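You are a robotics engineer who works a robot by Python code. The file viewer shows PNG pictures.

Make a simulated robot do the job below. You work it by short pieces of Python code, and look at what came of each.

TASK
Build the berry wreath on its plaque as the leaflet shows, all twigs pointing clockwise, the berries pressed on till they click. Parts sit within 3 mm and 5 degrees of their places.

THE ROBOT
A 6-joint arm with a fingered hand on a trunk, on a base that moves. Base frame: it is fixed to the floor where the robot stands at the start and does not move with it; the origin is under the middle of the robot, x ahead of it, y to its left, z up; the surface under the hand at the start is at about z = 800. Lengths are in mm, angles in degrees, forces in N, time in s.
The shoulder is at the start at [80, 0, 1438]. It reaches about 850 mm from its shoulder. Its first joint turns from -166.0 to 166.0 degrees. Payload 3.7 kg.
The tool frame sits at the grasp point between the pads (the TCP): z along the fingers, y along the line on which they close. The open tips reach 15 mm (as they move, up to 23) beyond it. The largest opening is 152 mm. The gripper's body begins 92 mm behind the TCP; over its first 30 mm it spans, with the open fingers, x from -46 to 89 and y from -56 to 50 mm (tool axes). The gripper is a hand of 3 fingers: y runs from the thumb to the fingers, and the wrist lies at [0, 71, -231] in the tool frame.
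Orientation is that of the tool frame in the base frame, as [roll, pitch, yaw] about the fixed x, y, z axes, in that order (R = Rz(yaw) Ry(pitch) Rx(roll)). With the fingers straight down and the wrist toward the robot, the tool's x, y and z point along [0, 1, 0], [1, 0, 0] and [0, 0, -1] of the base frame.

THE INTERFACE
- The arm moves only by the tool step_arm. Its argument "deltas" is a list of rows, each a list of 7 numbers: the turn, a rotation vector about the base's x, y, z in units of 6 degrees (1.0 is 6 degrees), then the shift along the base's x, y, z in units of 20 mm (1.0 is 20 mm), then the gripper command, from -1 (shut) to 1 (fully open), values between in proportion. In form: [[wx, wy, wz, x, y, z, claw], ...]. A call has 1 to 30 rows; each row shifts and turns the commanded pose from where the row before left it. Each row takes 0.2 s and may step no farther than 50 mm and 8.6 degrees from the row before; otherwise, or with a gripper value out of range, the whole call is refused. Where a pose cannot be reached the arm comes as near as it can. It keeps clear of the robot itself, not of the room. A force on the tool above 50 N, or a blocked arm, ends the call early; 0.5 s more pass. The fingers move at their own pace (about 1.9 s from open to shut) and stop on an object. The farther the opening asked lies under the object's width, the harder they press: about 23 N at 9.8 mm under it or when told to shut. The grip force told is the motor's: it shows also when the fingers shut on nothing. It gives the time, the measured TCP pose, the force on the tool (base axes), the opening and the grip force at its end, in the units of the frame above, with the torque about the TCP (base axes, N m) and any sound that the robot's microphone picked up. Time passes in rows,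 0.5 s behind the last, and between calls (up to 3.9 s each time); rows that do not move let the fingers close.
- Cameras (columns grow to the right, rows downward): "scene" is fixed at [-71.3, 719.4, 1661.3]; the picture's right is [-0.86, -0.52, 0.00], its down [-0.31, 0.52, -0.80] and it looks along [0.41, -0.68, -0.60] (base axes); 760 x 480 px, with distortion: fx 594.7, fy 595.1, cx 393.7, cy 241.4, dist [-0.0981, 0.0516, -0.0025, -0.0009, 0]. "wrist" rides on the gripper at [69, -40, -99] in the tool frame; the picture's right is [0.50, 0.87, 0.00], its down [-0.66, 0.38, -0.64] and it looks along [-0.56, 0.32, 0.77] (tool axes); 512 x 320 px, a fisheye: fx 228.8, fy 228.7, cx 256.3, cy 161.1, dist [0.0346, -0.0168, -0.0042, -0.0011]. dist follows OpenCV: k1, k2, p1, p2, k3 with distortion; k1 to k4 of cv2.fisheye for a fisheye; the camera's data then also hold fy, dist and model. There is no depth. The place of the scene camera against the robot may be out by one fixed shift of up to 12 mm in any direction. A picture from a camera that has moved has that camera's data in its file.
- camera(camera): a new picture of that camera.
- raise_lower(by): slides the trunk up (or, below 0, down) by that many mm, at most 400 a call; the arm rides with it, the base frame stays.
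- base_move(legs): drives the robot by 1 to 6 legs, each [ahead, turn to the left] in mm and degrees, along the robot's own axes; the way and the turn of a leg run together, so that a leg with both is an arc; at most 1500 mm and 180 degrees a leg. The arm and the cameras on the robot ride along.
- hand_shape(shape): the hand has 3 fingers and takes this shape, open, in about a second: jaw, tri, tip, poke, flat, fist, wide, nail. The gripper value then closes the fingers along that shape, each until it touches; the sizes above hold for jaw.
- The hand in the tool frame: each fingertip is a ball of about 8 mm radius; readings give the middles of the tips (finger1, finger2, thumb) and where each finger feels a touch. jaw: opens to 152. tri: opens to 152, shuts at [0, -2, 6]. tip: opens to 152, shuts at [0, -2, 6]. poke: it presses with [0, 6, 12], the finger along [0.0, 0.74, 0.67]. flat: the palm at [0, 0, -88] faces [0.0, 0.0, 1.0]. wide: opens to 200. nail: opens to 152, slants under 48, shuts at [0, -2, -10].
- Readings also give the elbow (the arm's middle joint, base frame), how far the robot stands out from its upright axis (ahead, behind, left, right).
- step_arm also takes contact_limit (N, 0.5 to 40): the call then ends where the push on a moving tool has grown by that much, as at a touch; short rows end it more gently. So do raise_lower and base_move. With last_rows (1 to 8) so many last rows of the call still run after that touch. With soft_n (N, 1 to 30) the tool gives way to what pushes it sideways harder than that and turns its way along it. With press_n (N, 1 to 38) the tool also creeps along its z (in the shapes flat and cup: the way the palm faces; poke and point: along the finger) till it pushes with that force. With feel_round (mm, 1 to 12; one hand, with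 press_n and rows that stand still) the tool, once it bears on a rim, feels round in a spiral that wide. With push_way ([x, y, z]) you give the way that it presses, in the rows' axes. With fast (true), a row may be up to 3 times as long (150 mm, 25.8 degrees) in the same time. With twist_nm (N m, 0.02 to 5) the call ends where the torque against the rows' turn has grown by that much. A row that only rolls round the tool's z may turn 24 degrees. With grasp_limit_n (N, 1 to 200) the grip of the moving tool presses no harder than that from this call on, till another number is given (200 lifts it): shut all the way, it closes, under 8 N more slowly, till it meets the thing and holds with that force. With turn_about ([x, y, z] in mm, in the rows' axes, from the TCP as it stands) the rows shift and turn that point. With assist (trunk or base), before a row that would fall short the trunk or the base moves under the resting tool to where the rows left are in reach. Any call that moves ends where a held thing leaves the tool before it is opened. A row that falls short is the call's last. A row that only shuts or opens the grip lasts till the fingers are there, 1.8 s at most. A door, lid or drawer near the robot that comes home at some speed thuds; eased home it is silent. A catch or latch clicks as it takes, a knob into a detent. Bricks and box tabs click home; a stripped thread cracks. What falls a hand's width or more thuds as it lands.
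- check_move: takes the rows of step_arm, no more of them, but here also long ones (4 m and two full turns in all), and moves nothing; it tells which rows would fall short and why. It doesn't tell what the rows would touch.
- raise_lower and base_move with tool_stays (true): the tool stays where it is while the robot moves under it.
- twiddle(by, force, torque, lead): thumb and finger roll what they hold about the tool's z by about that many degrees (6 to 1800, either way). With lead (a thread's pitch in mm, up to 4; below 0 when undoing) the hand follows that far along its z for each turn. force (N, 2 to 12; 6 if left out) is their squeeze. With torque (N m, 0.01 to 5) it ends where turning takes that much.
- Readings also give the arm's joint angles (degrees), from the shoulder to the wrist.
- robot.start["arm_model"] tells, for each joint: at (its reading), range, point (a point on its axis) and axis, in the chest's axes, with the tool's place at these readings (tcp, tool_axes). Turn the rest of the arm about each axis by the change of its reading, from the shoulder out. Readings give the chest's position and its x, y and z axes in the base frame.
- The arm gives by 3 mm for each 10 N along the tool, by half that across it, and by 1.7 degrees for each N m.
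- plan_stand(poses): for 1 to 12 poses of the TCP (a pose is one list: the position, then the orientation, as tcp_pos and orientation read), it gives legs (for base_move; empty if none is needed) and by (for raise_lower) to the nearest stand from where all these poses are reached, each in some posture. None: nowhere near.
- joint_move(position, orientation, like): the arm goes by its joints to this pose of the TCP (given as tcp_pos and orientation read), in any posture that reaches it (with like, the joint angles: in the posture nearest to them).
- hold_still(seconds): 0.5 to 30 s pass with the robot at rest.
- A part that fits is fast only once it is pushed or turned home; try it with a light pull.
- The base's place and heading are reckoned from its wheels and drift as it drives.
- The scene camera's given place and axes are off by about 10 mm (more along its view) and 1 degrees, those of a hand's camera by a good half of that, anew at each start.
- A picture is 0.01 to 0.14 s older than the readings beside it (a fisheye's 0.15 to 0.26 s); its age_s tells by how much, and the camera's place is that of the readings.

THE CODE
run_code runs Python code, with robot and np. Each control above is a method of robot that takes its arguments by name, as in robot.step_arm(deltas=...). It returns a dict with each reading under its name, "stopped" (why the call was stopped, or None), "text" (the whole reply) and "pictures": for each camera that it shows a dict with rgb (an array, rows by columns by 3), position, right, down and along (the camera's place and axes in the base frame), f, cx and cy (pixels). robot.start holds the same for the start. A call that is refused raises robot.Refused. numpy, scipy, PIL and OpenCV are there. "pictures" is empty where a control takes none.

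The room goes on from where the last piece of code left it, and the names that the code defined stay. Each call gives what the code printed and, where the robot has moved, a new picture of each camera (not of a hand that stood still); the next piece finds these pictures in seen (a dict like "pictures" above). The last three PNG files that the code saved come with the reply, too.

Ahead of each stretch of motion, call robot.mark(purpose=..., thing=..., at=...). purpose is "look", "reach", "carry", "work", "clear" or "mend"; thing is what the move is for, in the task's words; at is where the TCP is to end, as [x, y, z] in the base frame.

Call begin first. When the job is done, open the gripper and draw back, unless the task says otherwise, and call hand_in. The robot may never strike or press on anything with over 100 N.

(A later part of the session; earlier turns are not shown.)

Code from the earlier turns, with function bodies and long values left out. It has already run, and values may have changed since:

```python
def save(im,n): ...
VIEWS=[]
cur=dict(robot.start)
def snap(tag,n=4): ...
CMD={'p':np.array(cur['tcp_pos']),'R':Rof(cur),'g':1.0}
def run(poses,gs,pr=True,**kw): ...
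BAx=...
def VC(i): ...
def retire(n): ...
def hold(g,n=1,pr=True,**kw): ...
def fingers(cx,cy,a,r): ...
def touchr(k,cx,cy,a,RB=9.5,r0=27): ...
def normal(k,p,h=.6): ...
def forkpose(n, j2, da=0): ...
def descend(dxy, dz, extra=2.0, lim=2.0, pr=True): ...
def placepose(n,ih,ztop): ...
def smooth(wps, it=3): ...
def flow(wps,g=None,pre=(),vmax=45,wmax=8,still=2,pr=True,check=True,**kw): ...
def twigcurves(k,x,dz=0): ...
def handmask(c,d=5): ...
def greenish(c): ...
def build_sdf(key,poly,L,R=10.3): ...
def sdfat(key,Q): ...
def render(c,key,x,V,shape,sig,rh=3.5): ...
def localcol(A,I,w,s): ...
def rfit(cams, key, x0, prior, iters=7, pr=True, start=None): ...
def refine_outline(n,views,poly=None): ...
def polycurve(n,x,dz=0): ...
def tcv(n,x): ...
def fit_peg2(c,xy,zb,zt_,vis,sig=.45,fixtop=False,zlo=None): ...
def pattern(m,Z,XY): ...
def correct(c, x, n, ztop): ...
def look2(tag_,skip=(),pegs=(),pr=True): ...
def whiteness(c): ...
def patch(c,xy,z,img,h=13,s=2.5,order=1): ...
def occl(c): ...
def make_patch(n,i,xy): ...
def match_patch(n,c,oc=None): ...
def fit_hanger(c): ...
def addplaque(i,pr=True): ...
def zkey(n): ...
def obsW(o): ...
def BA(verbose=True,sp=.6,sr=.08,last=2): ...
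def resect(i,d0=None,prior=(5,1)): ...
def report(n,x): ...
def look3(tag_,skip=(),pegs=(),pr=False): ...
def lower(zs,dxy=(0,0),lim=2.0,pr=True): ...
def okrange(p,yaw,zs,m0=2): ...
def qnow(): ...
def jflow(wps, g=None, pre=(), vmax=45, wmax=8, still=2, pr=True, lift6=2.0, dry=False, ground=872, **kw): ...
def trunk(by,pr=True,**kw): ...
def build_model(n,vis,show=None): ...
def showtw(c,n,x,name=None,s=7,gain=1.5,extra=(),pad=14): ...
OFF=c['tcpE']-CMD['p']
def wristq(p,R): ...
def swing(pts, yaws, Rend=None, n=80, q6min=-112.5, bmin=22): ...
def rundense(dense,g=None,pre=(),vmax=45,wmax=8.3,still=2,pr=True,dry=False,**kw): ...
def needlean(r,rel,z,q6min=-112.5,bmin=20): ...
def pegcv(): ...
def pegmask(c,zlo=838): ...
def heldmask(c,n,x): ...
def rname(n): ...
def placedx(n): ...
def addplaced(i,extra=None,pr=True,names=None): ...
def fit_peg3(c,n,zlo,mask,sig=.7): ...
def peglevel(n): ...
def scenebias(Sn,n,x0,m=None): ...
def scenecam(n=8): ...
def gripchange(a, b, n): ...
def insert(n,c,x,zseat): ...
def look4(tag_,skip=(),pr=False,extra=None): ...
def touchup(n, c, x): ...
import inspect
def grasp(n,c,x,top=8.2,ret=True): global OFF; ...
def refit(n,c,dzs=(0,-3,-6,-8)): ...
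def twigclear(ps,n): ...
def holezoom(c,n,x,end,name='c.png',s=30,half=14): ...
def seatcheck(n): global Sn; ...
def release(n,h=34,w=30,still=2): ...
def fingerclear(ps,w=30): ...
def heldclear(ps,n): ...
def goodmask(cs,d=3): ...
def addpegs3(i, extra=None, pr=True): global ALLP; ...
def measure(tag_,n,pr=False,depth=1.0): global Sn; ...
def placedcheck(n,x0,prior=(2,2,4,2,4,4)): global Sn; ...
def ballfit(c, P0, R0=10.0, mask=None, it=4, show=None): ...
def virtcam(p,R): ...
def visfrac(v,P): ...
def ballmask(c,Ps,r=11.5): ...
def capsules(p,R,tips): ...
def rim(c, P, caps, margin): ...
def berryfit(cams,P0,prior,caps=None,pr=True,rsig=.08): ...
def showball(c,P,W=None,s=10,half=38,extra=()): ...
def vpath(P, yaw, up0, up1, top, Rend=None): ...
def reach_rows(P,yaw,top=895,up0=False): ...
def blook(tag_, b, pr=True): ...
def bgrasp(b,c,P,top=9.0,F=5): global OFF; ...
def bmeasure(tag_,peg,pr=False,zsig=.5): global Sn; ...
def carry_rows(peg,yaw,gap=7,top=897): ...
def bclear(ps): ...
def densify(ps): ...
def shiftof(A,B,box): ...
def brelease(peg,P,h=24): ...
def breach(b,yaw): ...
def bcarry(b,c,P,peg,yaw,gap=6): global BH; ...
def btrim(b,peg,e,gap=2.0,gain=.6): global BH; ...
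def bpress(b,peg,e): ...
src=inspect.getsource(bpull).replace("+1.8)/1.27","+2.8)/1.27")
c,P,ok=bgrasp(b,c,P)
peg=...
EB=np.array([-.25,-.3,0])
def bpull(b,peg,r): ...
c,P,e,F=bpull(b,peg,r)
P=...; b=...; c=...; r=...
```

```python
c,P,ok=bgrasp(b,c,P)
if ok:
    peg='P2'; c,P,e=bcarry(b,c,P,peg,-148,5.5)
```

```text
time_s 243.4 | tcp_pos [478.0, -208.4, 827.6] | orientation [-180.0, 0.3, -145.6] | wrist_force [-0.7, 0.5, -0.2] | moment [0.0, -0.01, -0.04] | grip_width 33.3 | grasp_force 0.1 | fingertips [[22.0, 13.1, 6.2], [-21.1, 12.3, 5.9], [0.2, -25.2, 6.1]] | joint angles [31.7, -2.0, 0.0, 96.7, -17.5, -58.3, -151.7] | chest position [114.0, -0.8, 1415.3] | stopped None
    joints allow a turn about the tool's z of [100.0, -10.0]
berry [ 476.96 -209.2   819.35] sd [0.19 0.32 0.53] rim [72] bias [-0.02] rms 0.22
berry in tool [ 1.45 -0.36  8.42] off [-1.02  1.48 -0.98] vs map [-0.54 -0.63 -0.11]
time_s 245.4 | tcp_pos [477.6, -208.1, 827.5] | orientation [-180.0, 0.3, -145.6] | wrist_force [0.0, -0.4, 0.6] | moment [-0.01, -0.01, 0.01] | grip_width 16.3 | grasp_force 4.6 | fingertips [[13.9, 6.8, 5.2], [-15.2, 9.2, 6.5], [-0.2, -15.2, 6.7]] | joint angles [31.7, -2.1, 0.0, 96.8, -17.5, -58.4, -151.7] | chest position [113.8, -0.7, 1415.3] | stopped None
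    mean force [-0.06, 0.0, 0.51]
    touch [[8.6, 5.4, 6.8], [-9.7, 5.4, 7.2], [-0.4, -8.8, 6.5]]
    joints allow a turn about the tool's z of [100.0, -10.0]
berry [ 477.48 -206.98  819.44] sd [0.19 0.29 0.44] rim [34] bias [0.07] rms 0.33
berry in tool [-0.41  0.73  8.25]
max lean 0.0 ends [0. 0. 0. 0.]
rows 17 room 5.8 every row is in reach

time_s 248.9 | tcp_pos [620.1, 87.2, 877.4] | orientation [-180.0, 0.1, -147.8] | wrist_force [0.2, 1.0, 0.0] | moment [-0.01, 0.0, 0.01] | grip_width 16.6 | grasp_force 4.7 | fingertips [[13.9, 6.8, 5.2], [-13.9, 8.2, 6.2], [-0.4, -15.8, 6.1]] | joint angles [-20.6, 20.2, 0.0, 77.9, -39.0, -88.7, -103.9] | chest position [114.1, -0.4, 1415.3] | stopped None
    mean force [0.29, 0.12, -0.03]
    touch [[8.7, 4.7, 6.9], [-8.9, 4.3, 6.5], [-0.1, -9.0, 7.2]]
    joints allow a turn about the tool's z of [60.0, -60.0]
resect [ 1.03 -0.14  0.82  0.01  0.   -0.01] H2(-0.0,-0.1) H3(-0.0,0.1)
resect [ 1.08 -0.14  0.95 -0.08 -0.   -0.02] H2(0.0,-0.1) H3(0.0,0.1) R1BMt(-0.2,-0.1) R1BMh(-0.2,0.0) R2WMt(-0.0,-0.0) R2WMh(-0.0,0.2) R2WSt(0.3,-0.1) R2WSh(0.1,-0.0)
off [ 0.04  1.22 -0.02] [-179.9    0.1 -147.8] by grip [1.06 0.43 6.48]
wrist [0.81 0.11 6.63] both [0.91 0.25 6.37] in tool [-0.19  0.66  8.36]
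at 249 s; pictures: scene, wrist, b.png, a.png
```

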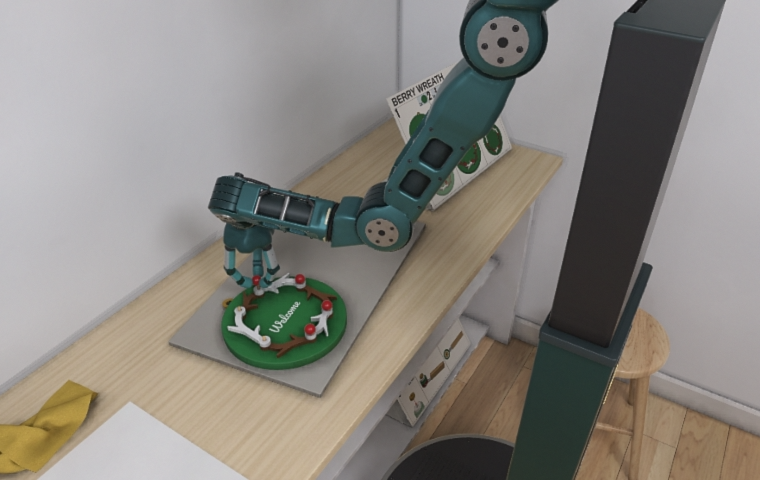

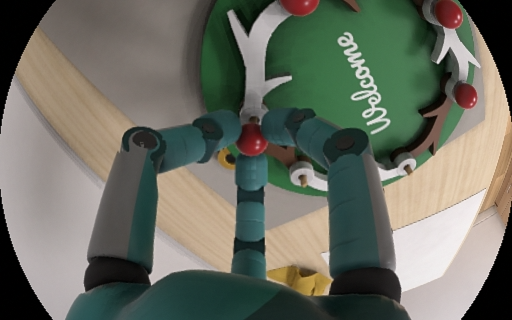

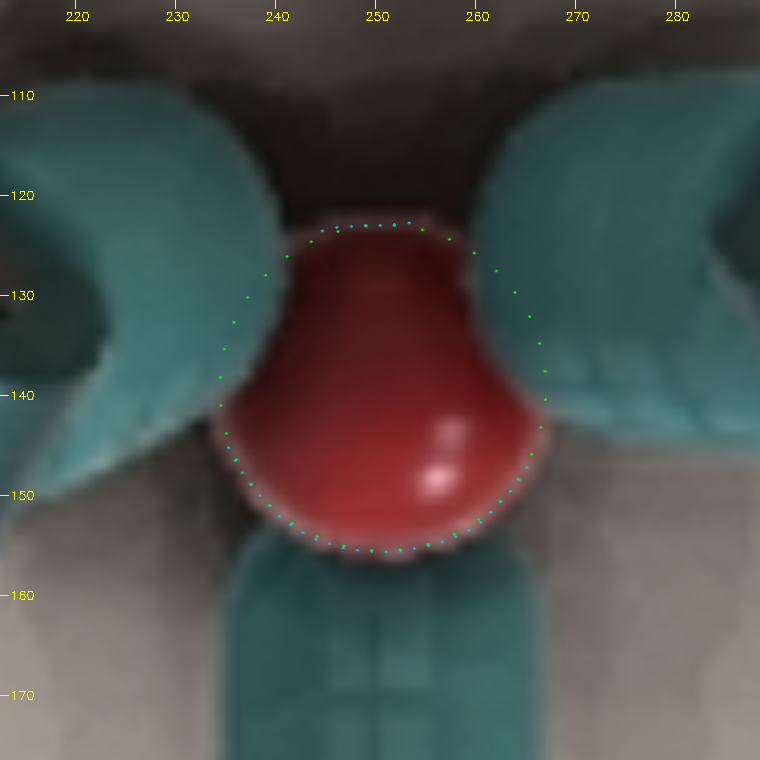

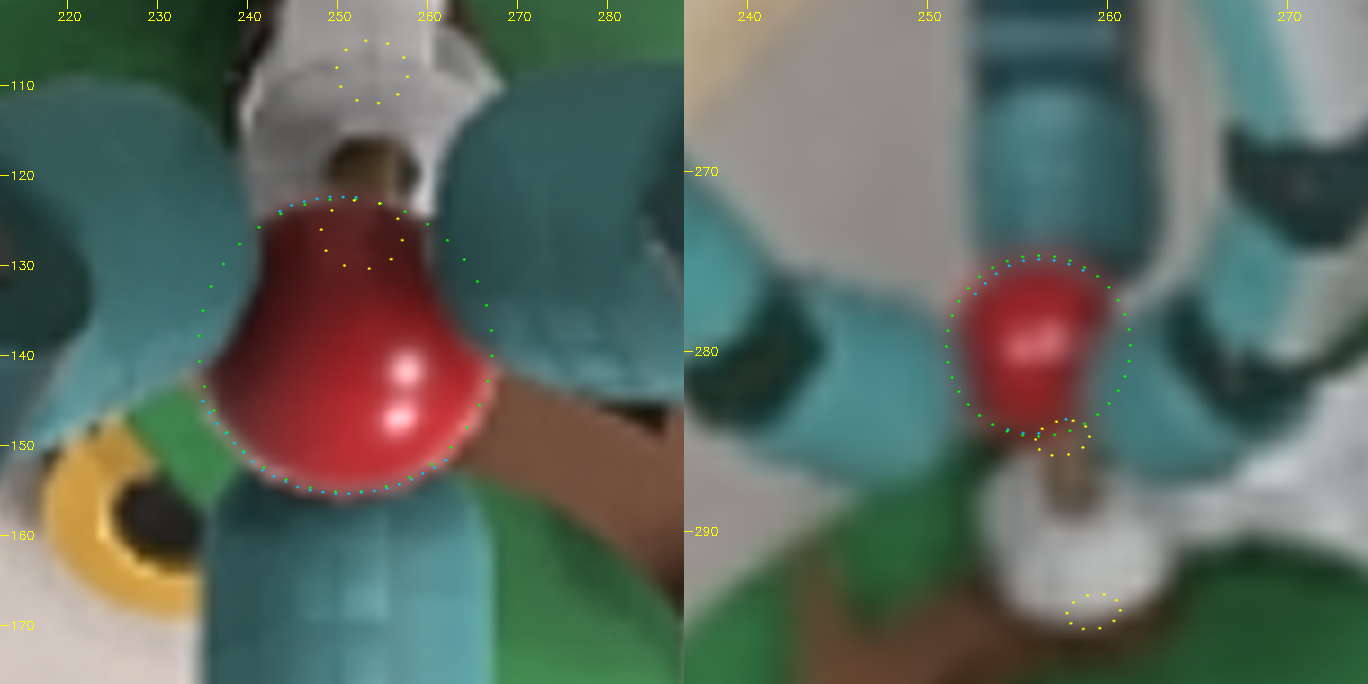

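```python
c,P,e=btrim(b,peg,e-EB); e=e-EB
if np.hypot(*e[:2])<.7:
    c,P,e,heard,r=bpress(b,peg,e); print('heard',heard)
```

```text
time_s 250.2 | tcp_pos [617.6, 87.3, 874.6] | orientation [-180.0, 0.2, -147.8] | wrist_force [-0.4, -0.2, -0.6] | moment [-0.01, -0.02, 0.0] | grip_width 16.3 | grasp_force 5.1 | fingertips [[13.9, 6.8, 5.2], [-13.9, 8.2, 6.2], [-0.4, -15.8, 6.1]] | joint angles [-20.7, 19.8, 0.0, 77.8, -39.0, -88.3, -103.6] | chest position [113.9, -0.6, 1415.3] | stopped None
    mean force [-0.33, 0.36, 0.01]
    touch [[8.6, 4.6, 7.0], [-9.2, 4.8, 6.8], [0.6, -9.2, 7.4]]
    joints allow a turn about the tool's z of [60.0, -60.0]
resect [ 1.12  0.06  0.24  0.   -0.   -0.01] H2(-0.0,-0.0) H3(-0.0,0.0)
resect [ 1.07  0.17  0.23 -0.08 -0.04 -0.  ] H2(-0.0,-0.0) H3(0.0,0.1) R1BMt(-0.2,-0.1) R1BMh(-0.4,0.0) R2WMt(0.1,0.1) R2WMh(0.0,0.1) R2WSt(0.2,-0.2) R2WSh(0.1,0.0)
off [-1.14  1.39  0.64] [-179.9    0.2 -147.7] by grip [-0.81  0.26  2.76]
wrist [-0.98 -0.45  2.92] both [-1.04 -0.51  3.03] in tool [0.19 0.2  7.99]
at 250 s; pictures: scene, wrist, a.png
```

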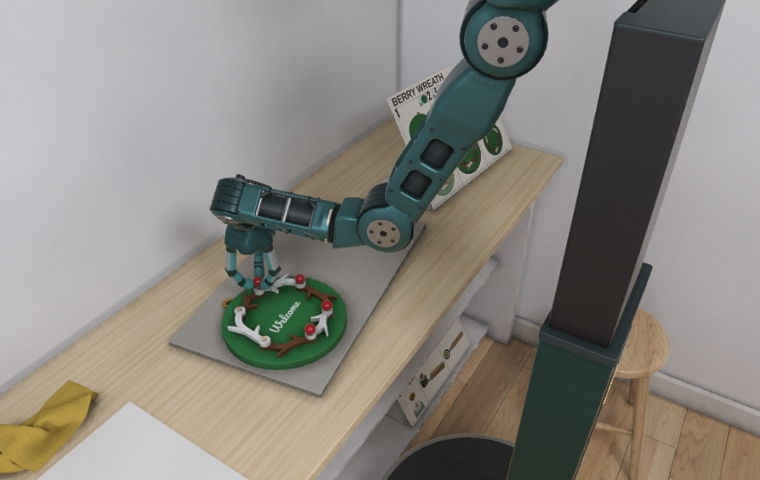

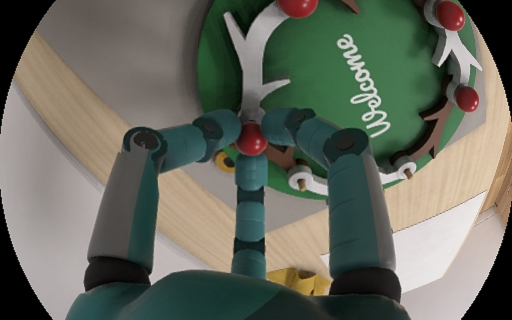

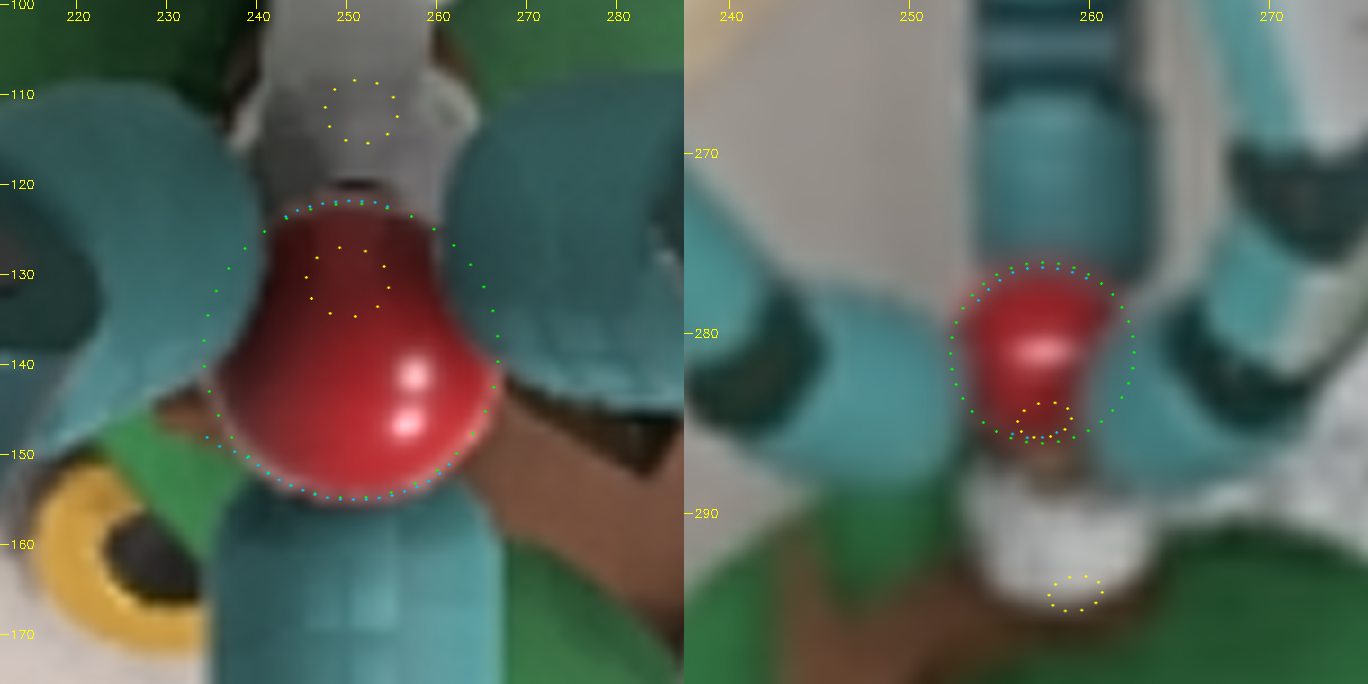

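```python
c,P,e=btrim(b,peg,e,1.2,.4); e=e-EB
if np.hypot(*e[:2])<.7:
    c,P,e,heard,r=bpress(b,peg,e); print('heard',heard)
```

```text
time_s 251.5 | tcp_pos [619.4, 86.6, 873.0] | orientation [-180.0, 0.2, -147.8] | wrist_force [-0.8, -0.4, -0.4] | moment [0.0, 0.02, 0.03] | grip_width 15.7 | grasp_force 5.2 | fingertips [[13.9, 6.8, 5.2], [-13.9, 8.2, 6.2], [-0.4, -15.1, 6.4]] | joint angles [-20.7, 20.0, 0.0, 77.1, -39.0, -87.8, -103.2] | chest position [114.0, -0.6, 1415.3] | stopped None
    mean force [0.05, 0.07, 0.12]
    touch [[8.9, 4.7, 6.9], [-9.5, 5.8, 6.7], [-0.9, -9.4, 6.8]]
    joints allow a turn about the tool's z of [60.0, -60.0]
resect [ 0.62 -0.19 -0.    0.   -0.   -0.  ] H2(0.0,-0.0) H3(-0.0,0.0)
resect [ 0.53 -0.01 -0.05 -0.1  -0.06  0.02] H2(-0.0,-0.1) H3(-0.0,0.1) R1BMt(-0.2,-0.2) R1BMh(-0.3,0.0) R2WMt(0.1,0.1) R2WMh(0.1,0.1) R2WSt(0.3,-0.3) R2WSh(0.0,0.1)
off [-0.33  1.45  0.51] [-179.9    0.3 -147.8] by grip [0.33 0.41 0.81]
wrist [ 0.11 -0.29  0.96] both [ 0.13 -0.19  0.82] in tool [0.08 0.33 8.25]
time_s 254.8 | tcp_pos [619.3, 86.4, 863.0] | orientation [-179.9, 0.6, -147.8] | wrist_force [0.1, 0.1, 6.5] | moment [0.0, -0.03, -0.02] | grip_width 16.0 | grasp_force 4.6 | fingertips [[13.9, 6.8, 5.2], [-15.3, 7.8, 5.6], [-0.4, -15.1, 6.4]] | joint angles [-20.6, 19.9, 0.0, 75.1, -39.1, -86.0, -101.9] | chest position [112.3, -0.5, 1415.2] | stopped None
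    mean force [0.06, 0.79, 6.06]
    touch [[8.8, 5.8, 7.2], [-8.6, 6.5, 7.5], [0.0, -8.7, 6.8]]
    joints allow a turn about the tool's z of [280.0, -60.0]
    heard snap
resect [ 0.62 -0.42  0.16  0.   -0.    0.01] H2(-0.0,-0.0) H3(0.0,0.0)
resect [ 0.59 -0.36  0.1  -0.06 -0.    0.02] H2(-0.0,0.0) H3(0.0,0.1) R1BSt(-0.0,0.1) R1BSh(0.0,-0.5) R1BMt(-0.2,-0.2) R1BMh(-0.3,-0.0) R2WMt(-0.0,0.2) R2WMh(0.0,0.2) R2WSt(0.2,-0.1) R2WSh(0.2,-0.1)
off [-0.4   0.92  3.41] [-179.9    0.5 -147.8] by grip [ 0.15 -0.15 -8.61]
wrist [-0.12 -0.42 -7.46] both [-0.2  -0.55 -7.25] in tool [0.08 0.58 6.89]
heard snap
at 255 s; pictures: scene, wrist, a.png
```

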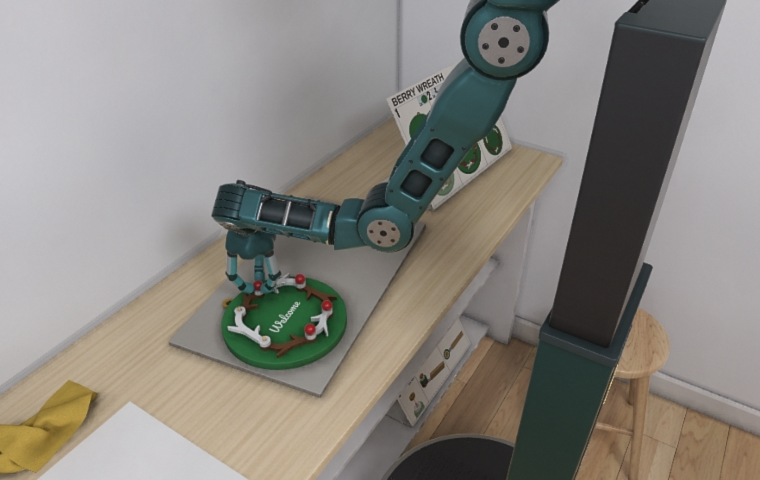

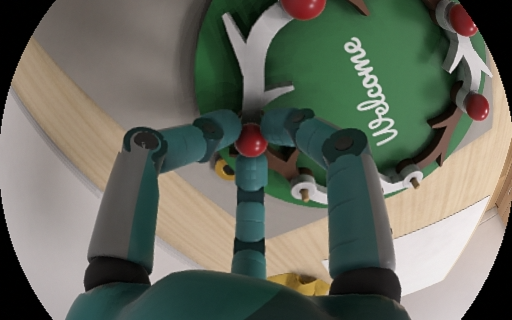

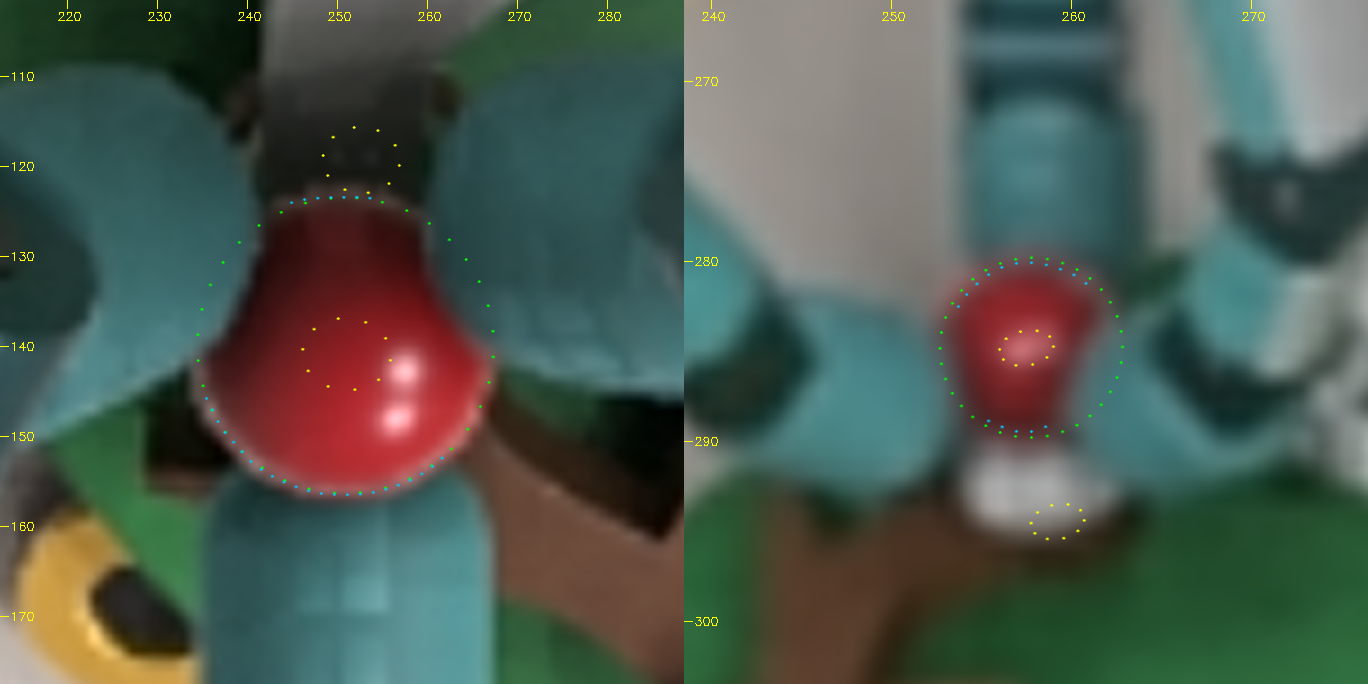

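```python
c,P,e,F=bpull(b,peg,r); print('pull',F)
print(okrange(np.r_[BAx['xy']['b5'],0],-143.5,(828,870)))
if F<-.5 and e[2]<-6.4:
    r=brelease(peg,P); b='b5'; c,P=breach(b,-143.5)
```

```text
time_s 256.3 | tcp_pos [618.4, 85.7, 866.3] | orientation [180.0, 0.2, -147.8] | wrist_force [0.4, -1.5, -2.2] | moment [0.02, -0.02, 0.01] | grip_width 17.3 | grasp_force 4.6 | fingertips [[13.9, 6.8, 5.2], [-15.7, 9.3, 6.2], [-0.4, -15.1, 6.4]] | joint angles [-20.7, 19.9, 0.0, 75.6, -39.1, -86.6, -102.3] | chest position [114.2, -0.6, 1414.3] | stopped None
    mean force [0.75, 0.11, -1.74]
    touch [[7.8, 4.6, 7.6], [-9.2, 5.1, 7.4], [-0.2, -9.0, 6.4]]
    joints allow a turn about the tool's z of [70.0, -60.0]
resect [ 0.96  0.63 -0.31 -0.   -0.01 -0.01] H2(0.0,0.0) H3(-0.0,-0.0)
resect [ 0.83  0.73 -0.49 -0.07 -0.04 -0.02] H2(-0.1,0.0) H3(-0.0,0.1) R1BSt(0.1,0.1) R1BSh(-0.1,-0.4) R1BMt(-0.0,-0.2) R1BMh(-0.4,-0.0) R2WMt(0.1,0.2) R2WMh(0.1,0.1) R2WSt(0.2,-0.3) R2WSh(0.1,0.1)
off [-0.55  0.97 -0.95] [-179.9    0.2 -147.8] by grip [-0.04 -0.11 -6.73]
wrist [-0.34 -0.47 -7.02] both [-0.32 -0.43 -7.09] in tool [-0.01  0.61  8.62]
pull -1.74
r 386 rel -102 q7 -160 best 11.3@1475 (1255, 1475)
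time_s 258.5 | tcp_pos [617.2, 86.3, 888.4] | orientation [179.9, 0.4, -147.7] | wrist_force [-0.8, 0.5, -0.4] | moment [-0.01, 0.0, 0.0] | grip_width 33.7 | grasp_force 0.0 | fingertips [[22.3, 13.0, 5.9], [-21.5, 13.3, 6.2], [-0.7, -25.0, 6.7]] | joint angles [-20.7, 19.8, 0.0, 81.1, -39.0, -90.8, -105.6] | chest position [113.7, -0.7, 1414.4] | stopped None
    joints allow a turn about the tool's z of [50.0, -60.0]
max lean 0.0 ends [0. 0. 0. 0.]
rows 16 room to berries 5.7 pegs [ 14.1 819. ] q end [  38.    4.    0.   91.  -12.  -57. -162.] every row is in reach

time_s 261.7 | tcp_pos [487.4, -253.7, 834.2] | orientation [-179.9, 0.1, -143.4] | wrist_force [-0.3, -0.2, -0.3] | moment [-0.02, 0.01, -0.03] | grip_width 33.9 | grasp_force 0.1 | fingertips [[22.3, 13.0, 5.9], [-21.5, 13.3, 6.2], [-0.7, -25.0, 6.7]] | joint angles [38.4, 3.4, 0.0, 91.9, -11.4, -56.7, -162.1] | chest position [113.8, -0.8, 1414.4] | stopped None
    mean force [0.16, -0.12, -0.39]
    joints allow a turn about the tool's z of [120.0, 0.0]
berry [ 486.03 -255.34  819.6 ] sd [0.17 0.32 0.55] rim [72] bias [0.03] rms 0.31
berry in tool [ 1.46  0.33 15.08] off [0.66 1.04 0.23] vs map [ 1.15 -0.38  0.14]
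at 262 s; pictures: scene, wrist, a.png
```

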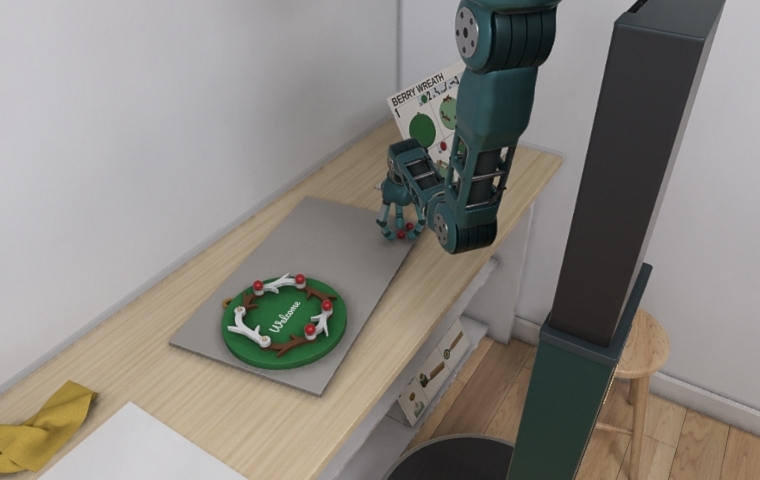

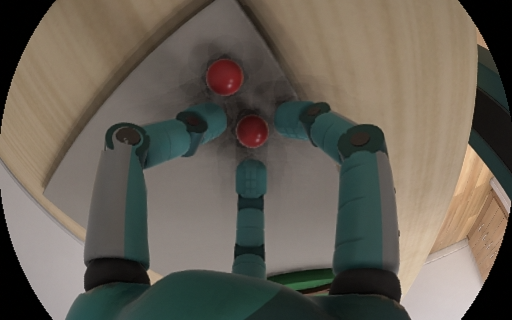

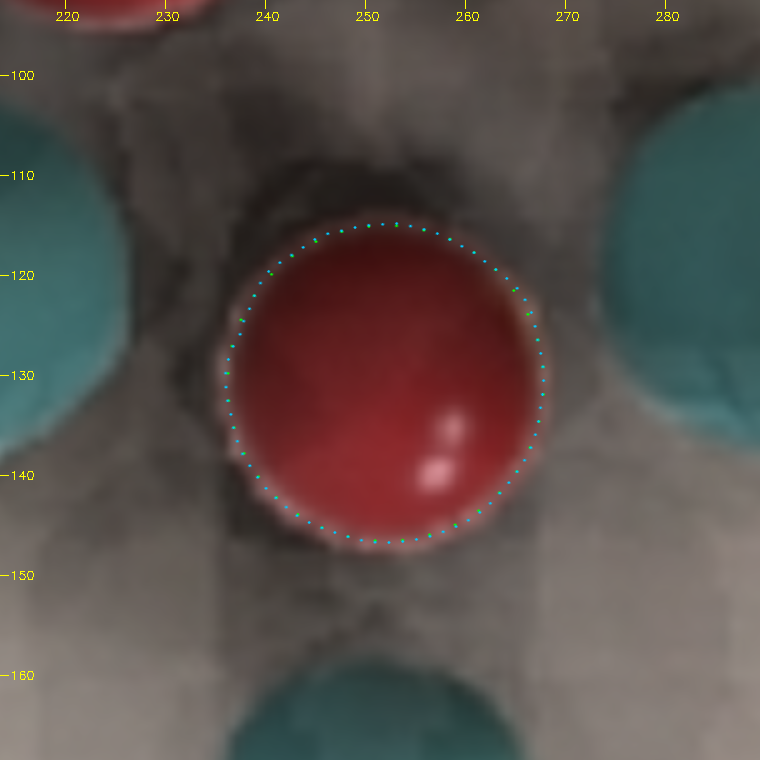

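```python
def bgrasp(b,c,P,top=9.0,F=5):
    global OFF
    CEN=np.array([.4,.2,0]); OFF=c['tcpE']-CMD['p']; d=P-c['tcpE']-c['RtE']@CEN; dz=-d[2]-top; pS=CMD['p'].copy(); RS=CMD['R']; dxy=d[:2]*.7
    zs=list(np.linspace(0,dz,max(2,int(np.ceil(dz/2)))+1)[1:])+[dz]
    r=run([(pS+np.r_[dxy,-z],RS) for z in zs],CMD['g'],contact_limit=2.5)
    c,P=blook(b+'_down',b); q=c['RtE'].T@(P-c['tcpE'])
    if np.hypot(*(q-CEN)[:2])>1.8 or q[2]>10.3: print('not closing'); return c,P,False
    r=hold(-1.0,5,grasp_limit_n=F)
    snap(b+'_shut'); c2=VC(len(VIEWS)-1); caps=capsules(c2['tcpE'],c2['RtE'],cur['fingertips'])
    P0=c2['tcpE']+c2['RtE']@q; P2=berryfit([c2],P0,(2,2,.4),caps); print('berry in tool',np.round(c2['RtE'].T@(P2-c2['tcpE']),2))
    save(showball(c2,P2,berryfit.rays[0]),'b.png'); retire(b)
    return c2,P2,True
c,P,ok=bgrasp(b,c,P)
if ok:
    peg='P1'; c,P,e=bcarry(b,c,P,peg,-135,5.5)
```

```text
time_s 262.9 | tcp_pos [485.2, -255.9, 827.9] | orientation [-179.9, 0.1, -143.4] | wrist_force [-0.4, 0.4, -0.1] | moment [0.01, 0.0, -0.02] | grip_width 33.9 | grasp_force 0.0 | fingertips [[22.3, 13.0, 5.9], [-21.5, 13.3, 6.2], [-0.7, -25.0, 6.7]] | joint angles [38.6, 3.2, 0.0, 90.8, -11.4, -55.4, -161.9] | chest position [113.8, -0.8, 1414.4] | stopped None
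    joints allow a turn about the tool's z of [120.0, 0.0]
berry [ 483.82 -257.02  819.27] sd [0.19 0.34 0.57] rim [72] bias [-0.05] rms 0.25
berry in tool [ 0.92 -0.87  8.98] off [-2.06  0.37 -0.13] vs map [-1.06 -2.05 -0.19]
time_s 264.9 | tcp_pos [485.1, -255.8, 827.9] | orientation [-179.9, 0.1, -143.4] | wrist_force [0.1, -0.4, 0.9] | moment [-0.01, 0.02, 0.02] | grip_width 18.6 | grasp_force 5.1 | fingertips [[14.0, 6.6, 5.1], [-15.3, 8.1, 6.1], [0.3, -17.0, 6.2]] | joint angles [38.5, 3.2, 0.0, 90.8, -11.4, -55.4, -161.9] | chest position [113.8, -0.8, 1414.4] | stopped None
    mean force [0.06, 0.08, 0.18]
    touch [[7.7, 3.2, 6.3], [-10.2, 4.5, 6.4], [-0.7, -11.7, 5.8]]
    joints allow a turn about the tool's z of [120.0, 0.0]
berry [ 485.38 -255.81  819.52] sd [0.18 0.29 0.46] rim [36] bias [0.1] rms 0.4
berry in tool [-1.05 -0.95  8.78]
max lean 0.0 ends [0. 0. 0. 0.]
rows 19 room 6.3 every row is in reach

time_s 269.2 | tcp_pos [606.4, 157.3, 878.0] | orientation [-179.9, 0.5, -134.6] | wrist_force [-0.7, -0.3, -0.2] | moment [0.0, -0.01, -0.03] | grip_width 18.6 | grasp_force 3.9 | fingertips [[12.8, 7.2, 6.1], [-15.3, 9.1, 5.2], [0.3, -17.0, 6.2]] | joint angles [-29.6, 20.4, 0.0, 77.7, -38.3, -85.9, -107.0] | chest position [113.7, -0.7, 1414.4] | stopped None
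    mean force [0.42, -0.19, 0.0]
    touch [[8.0, 2.5, 6.3], [-9.2, 4.9, 7.0], [-0.9, -10.9, 6.8]]
    joints allow a turn about the tool's z of [60.0, -60.0]
resect [ 1.45 -0.21  0.39 -0.   -0.   -0.  ] H1(-0.0,0.1) H3(0.0,-0.1)
resect [ 1.51 -0.47  0.49 -0.   -0.04 -0.13] H1(0.0,0.1) H3(0.0,0.1) R1BSt(0.0,0.1) R1BSh(0.1,-0.3) R1BMt(-0.7,-0.3) R1BMh(-0.5,0.2) R2WSt(0.2,-0.1) R2WSh(0.3,-0.2)
off [-0.31  1.86 -0.3 ] [-179.9    0.5 -134.8] by grip [0.76 1.11 6.21]
wrist [0.59 0.91 6.27] both [0.47 0.51 6.85] in tool [-0.42 -1.17  8.14]
at 269 s; pictures: scene, wrist, b.png, a.png
```

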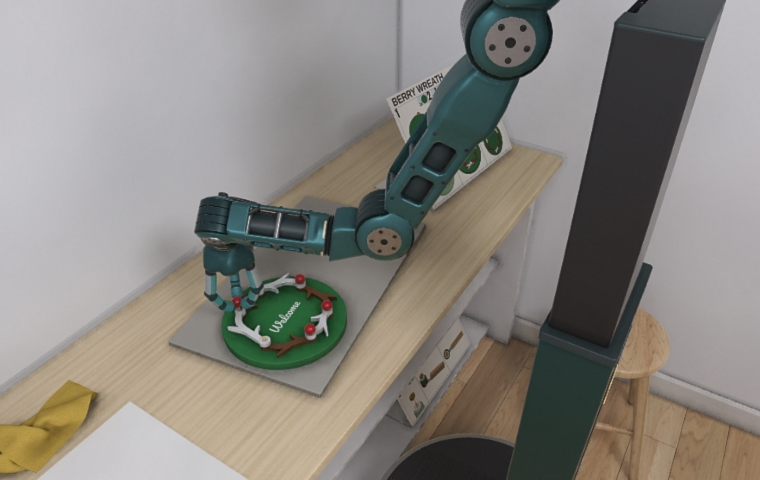

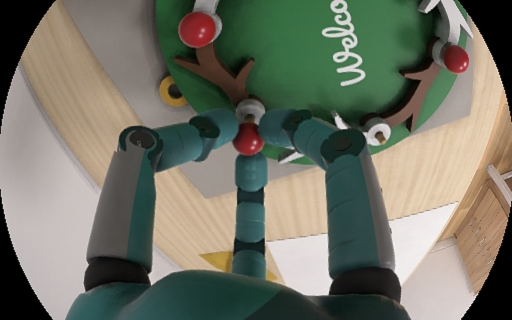

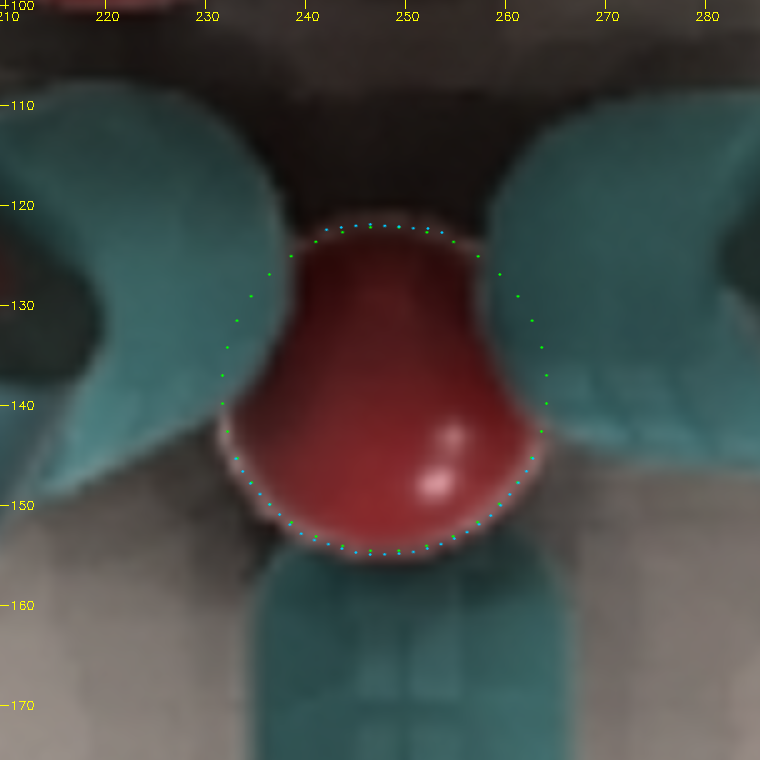

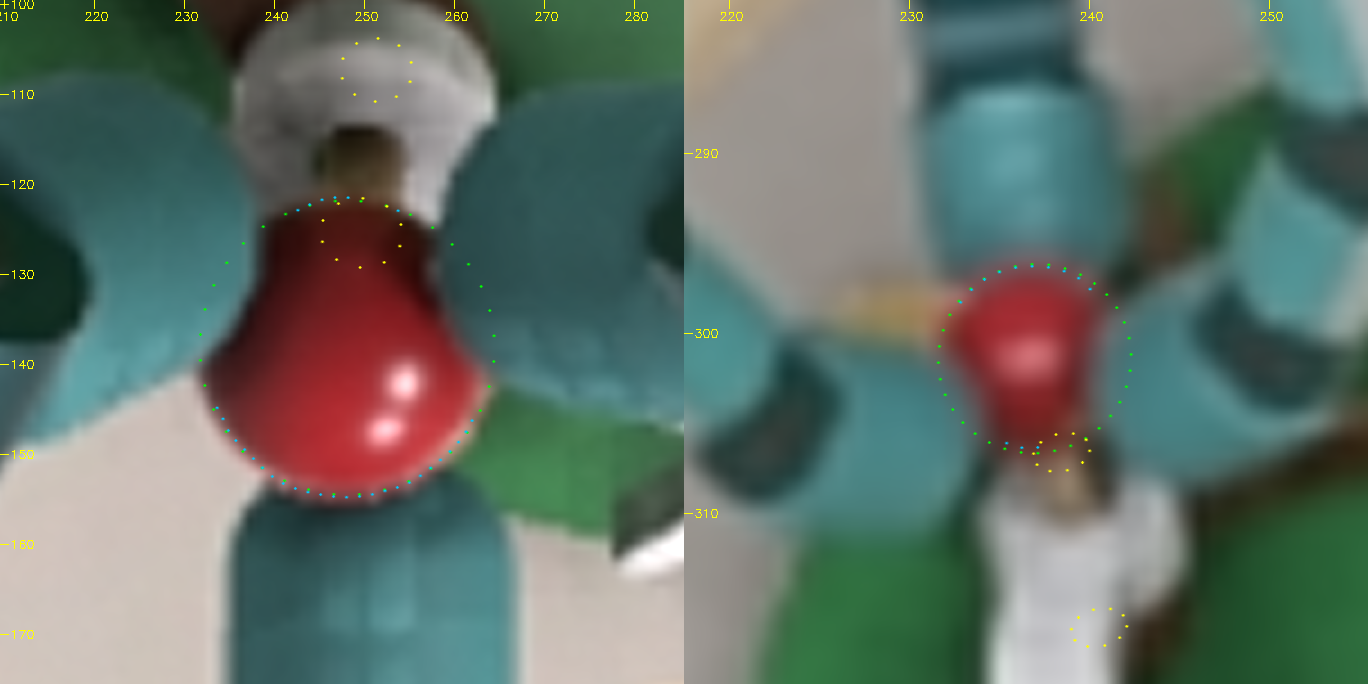

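```python
c,P,e=btrim(b,peg,e-EB,2.0,.45); e=e-EB
if np.hypot(*e[:2])<.7:
    c,P,e,heard,r=bpress(b,peg,e); print('heard',heard)
```

```text
time_s 270.9 | tcp_pos [606.4, 155.0, 874.3] | orientation [-179.9, 0.5, -134.6] | wrist_force [0.0, 0.0, 0.4] | moment [-0.02, 0.0, -0.01] | grip_width 18.0 | grasp_force 3.6 | fingertips [[12.3, 7.7, 6.2], [-15.3, 9.1, 5.2], [0.3, -17.0, 6.2]] | joint angles [-29.4, 20.2, 0.0, 77.0, -38.3, -85.1, -106.5] | chest position [113.8, -0.6, 1414.4] | stopped None
    mean force [-0.13, 0.05, 0.0]
    touch [[8.3, 3.3, 7.0], [-10.0, 4.8, 7.3], [-1.4, -10.9, 7.0]]
    joints allow a turn about the tool's z of [70.0, -60.0]
resect [ 0.79  0.13 -0.19 -0.   -0.01 -0.  ] H1(-0.0,0.0) H3(0.0,-0.0)
resect [ 0.73 -0.05 -0.46  0.02 -0.03 -0.14] H1(0.0,0.1) H3(-0.1,0.1) R1BSt(0.2,0.1) R1BSh(0.1,-0.5) R1BMt(-0.4,-0.2) R1BMh(-0.6,0.1) R2WSt(0.1,-0.2) R2WSh(0.3,-0.0)
off [-0.32  0.88 -0.28] [-179.9    0.6 -134.8] by grip [ 0.43 -0.23  1.38]
wrist [ 0.01 -0.57  1.48] both [ 0.01 -0.56  1.47] in tool [-0.52 -0.89  8.69]
time_s 274.2 | tcp_pos [607.1, 154.8, 863.2] | orientation [-179.8, 0.7, -134.8] | wrist_force [0.1, -0.8, 4.5] | moment [0.01, 0.02, 0.01] | grip_width 18.9 | grasp_force 4.7 | fingertips [[13.3, 8.1, 5.6], [-14.1, 8.1, 6.6], [0.5, -16.9, 4.7]] | joint angles [-29.5, 20.3, 0.0, 74.5, -38.6, -83.2, -104.9] | chest position [112.9, -0.7, 1413.3] | stopped None
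    mean force [-0.55, -0.4, 5.7]
    touch [[7.8, 4.1, 6.6], [-8.8, 5.1, 6.9], [-1.2, -11.0, 5.6]]
    joints allow a turn about the tool's z of [280.0, -60.0]
    heard snap
resect [ 0.39 -0.14 -0.08 -0.   -0.    0.  ] H1(-0.0,0.0) H3(0.0,-0.0)
resect [ 0.3  -0.27 -0.19  0.05 -0.03 -0.02] H1(-0.0,0.2) H3(-0.0,0.2) R1BSt(0.1,0.1) R1BSh(0.2,-0.4) R1BMt(-0.5,-0.1) R1BMh(-0.7,0.1) R2WSt(0.1,-0.3) R2WSh(0.7,-0.3)
off [-0.59  0.94  2.55] [-179.8    0.7 -134.8] by grip [ 0.08 -0.06 -8.76]
wrist [-0.01 -0.46 -7.49] both [-0.   -0.5  -7.43] in tool [-0.69 -1.21  7.45]
heard snap
at 274 s; pictures: scene, wrist, a.png
```

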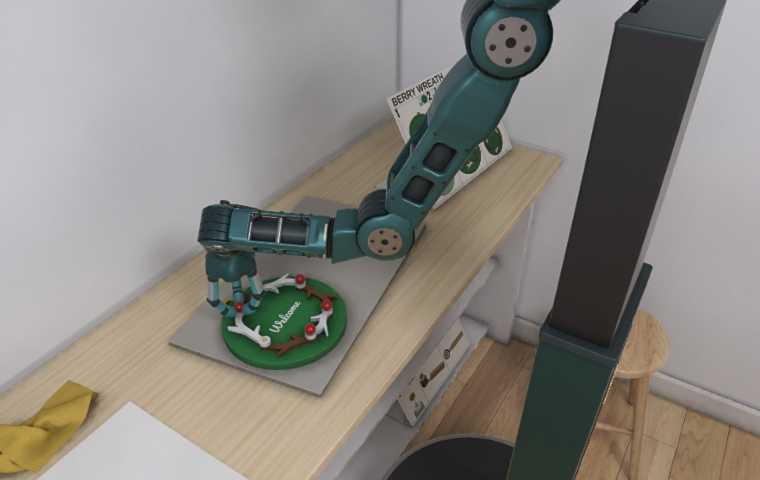

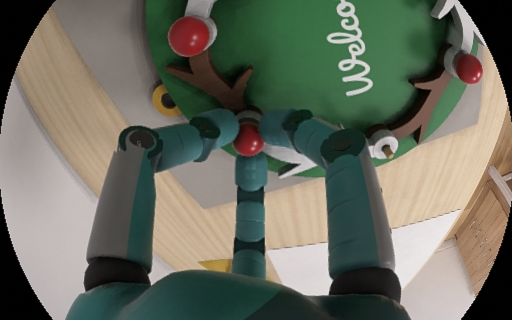

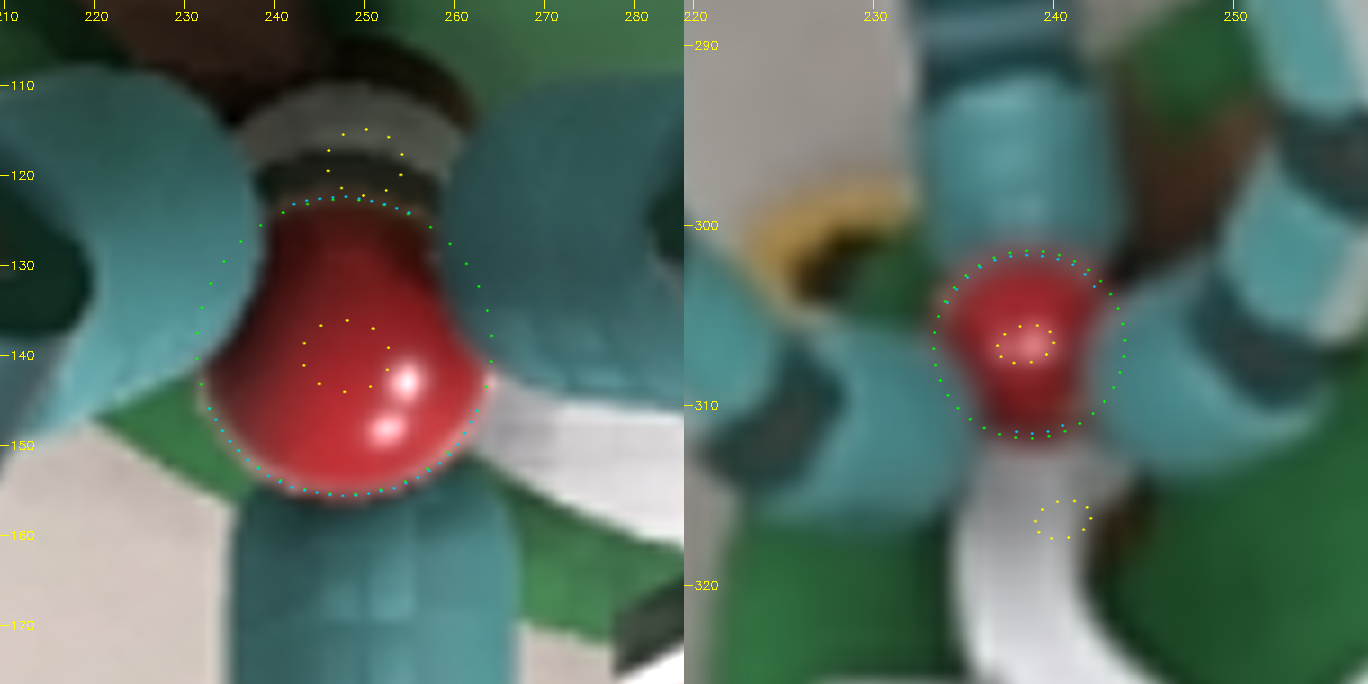

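```python
c,P,e,F=bpull(b,peg,r); print('pull',F)
if F<-.5 and e[2]<-6.4:
    r=brelease(peg,P,27); b='b6'; c,P=breach(b,-152)
```

```text
time_s 275.7 | tcp_pos [606.9, 154.4, 866.7] | orientation [-179.9, 0.6, -134.8] | wrist_force [0.1, 0.2, -1.0] | moment [0.03, -0.03, 0.0] | grip_width 18.8 | grasp_force 3.4 | fingertips [[13.3, 8.1, 5.6], [-15.5, 7.9, 6.2], [0.3, -16.0, 4.4]] | joint angles [-29.5, 20.1, 0.0, 75.6, -38.5, -84.0, -105.5] | chest position [112.9, -0.1, 1414.8] | stopped None
    mean force [0.43, 0.13, -1.09]
    touch [[7.3, 3.0, 7.2], [-8.3, 4.7, 8.8], [-0.8, -11.0, 8.0]]
    joints allow a turn about the tool's z of [280.0, -60.0]
resect [ 0.46  0.47  0.02 -0.   -0.   -0.01] H1(-0.0,0.0) H3(0.0,-0.0)
resect [ 0.4   0.33 -0.17 -0.05 -0.05 -0.15] H1(0.0,0.1) H3(-0.1,0.1) R1BSt(0.2,0.1) R1BSh(0.0,-0.4) R1BMt(-0.5,-0.4) R1BMh(-0.5,0.1) R2WSt(0.5,-0.2) R2WSh(0.1,-0.0)
off [-0.77  0.63 -0.47] [-179.8    0.6 -134.9] by grip [-0.11 -0.38 -5.78]
wrist [-0.22 -1.06 -6.59] both [-0.03 -0.57 -7.32] in tool [-0.96 -1.14 10.33]
pull -1.09
time_s 277.9 | tcp_pos [607.2, 155.0, 895.0] | orientation [-179.9, 0.6, -134.8] | wrist_force [-0.3, 0.4, 0.0] | moment [0.0, 0.01, -0.03] | grip_width 32.7 | grasp_force 0.0 | fingertips [[21.4, 13.0, 5.9], [-22.1, 11.1, 6.2], [-0.1, -24.6, 6.1]] | joint angles [-29.5, 20.2, 0.0, 81.4, -38.2, -88.6, -109.1] | chest position [112.5, -0.1, 1414.7] | stopped None
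    joints allow a turn about the tool's z of [50.0, -50.0]
max lean 0.0 ends [0. 0. 0. 0.]
rows 18 room to berries 5.5 pegs [ 17.1 819. ] q end [  42.    9.    0.   85.  -15.  -57. -156.] every row is in reach

time_s 281.6 | tcp_pos [483.6, -293.0, 834.2] | orientation [-180.0, 0.2, -151.5] | wrist_force [-0.4, 0.2, -0.2] | moment [0.02, 0.0, 0.01] | grip_width 32.7 | grasp_force 0.0 | fingertips [[21.4, 13.0, 5.9], [-22.1, 11.1, 6.2], [-0.1, -24.6, 6.1]] | joint angles [42.1, 7.8, 0.0, 86.3, -14.7, -56.5, -156.5] | chest position [112.7, -0.3, 1414.8] | stopped None
    mean force [0.56, 0.01, 0.13]
    joints allow a turn about the tool's z of [330.0, -10.0]
berry [ 483.38 -295.08  819.73] sd [0.25 0.33 0.63] rim [72] bias [0.07] rms 0.26
berry in tool [ 0.85 -1.39 15.49] off [-2.71  1.5   0.77] vs map [-0.94 -0.89  0.27]
at 282 s; pictures: scene, wrist, a.png
```

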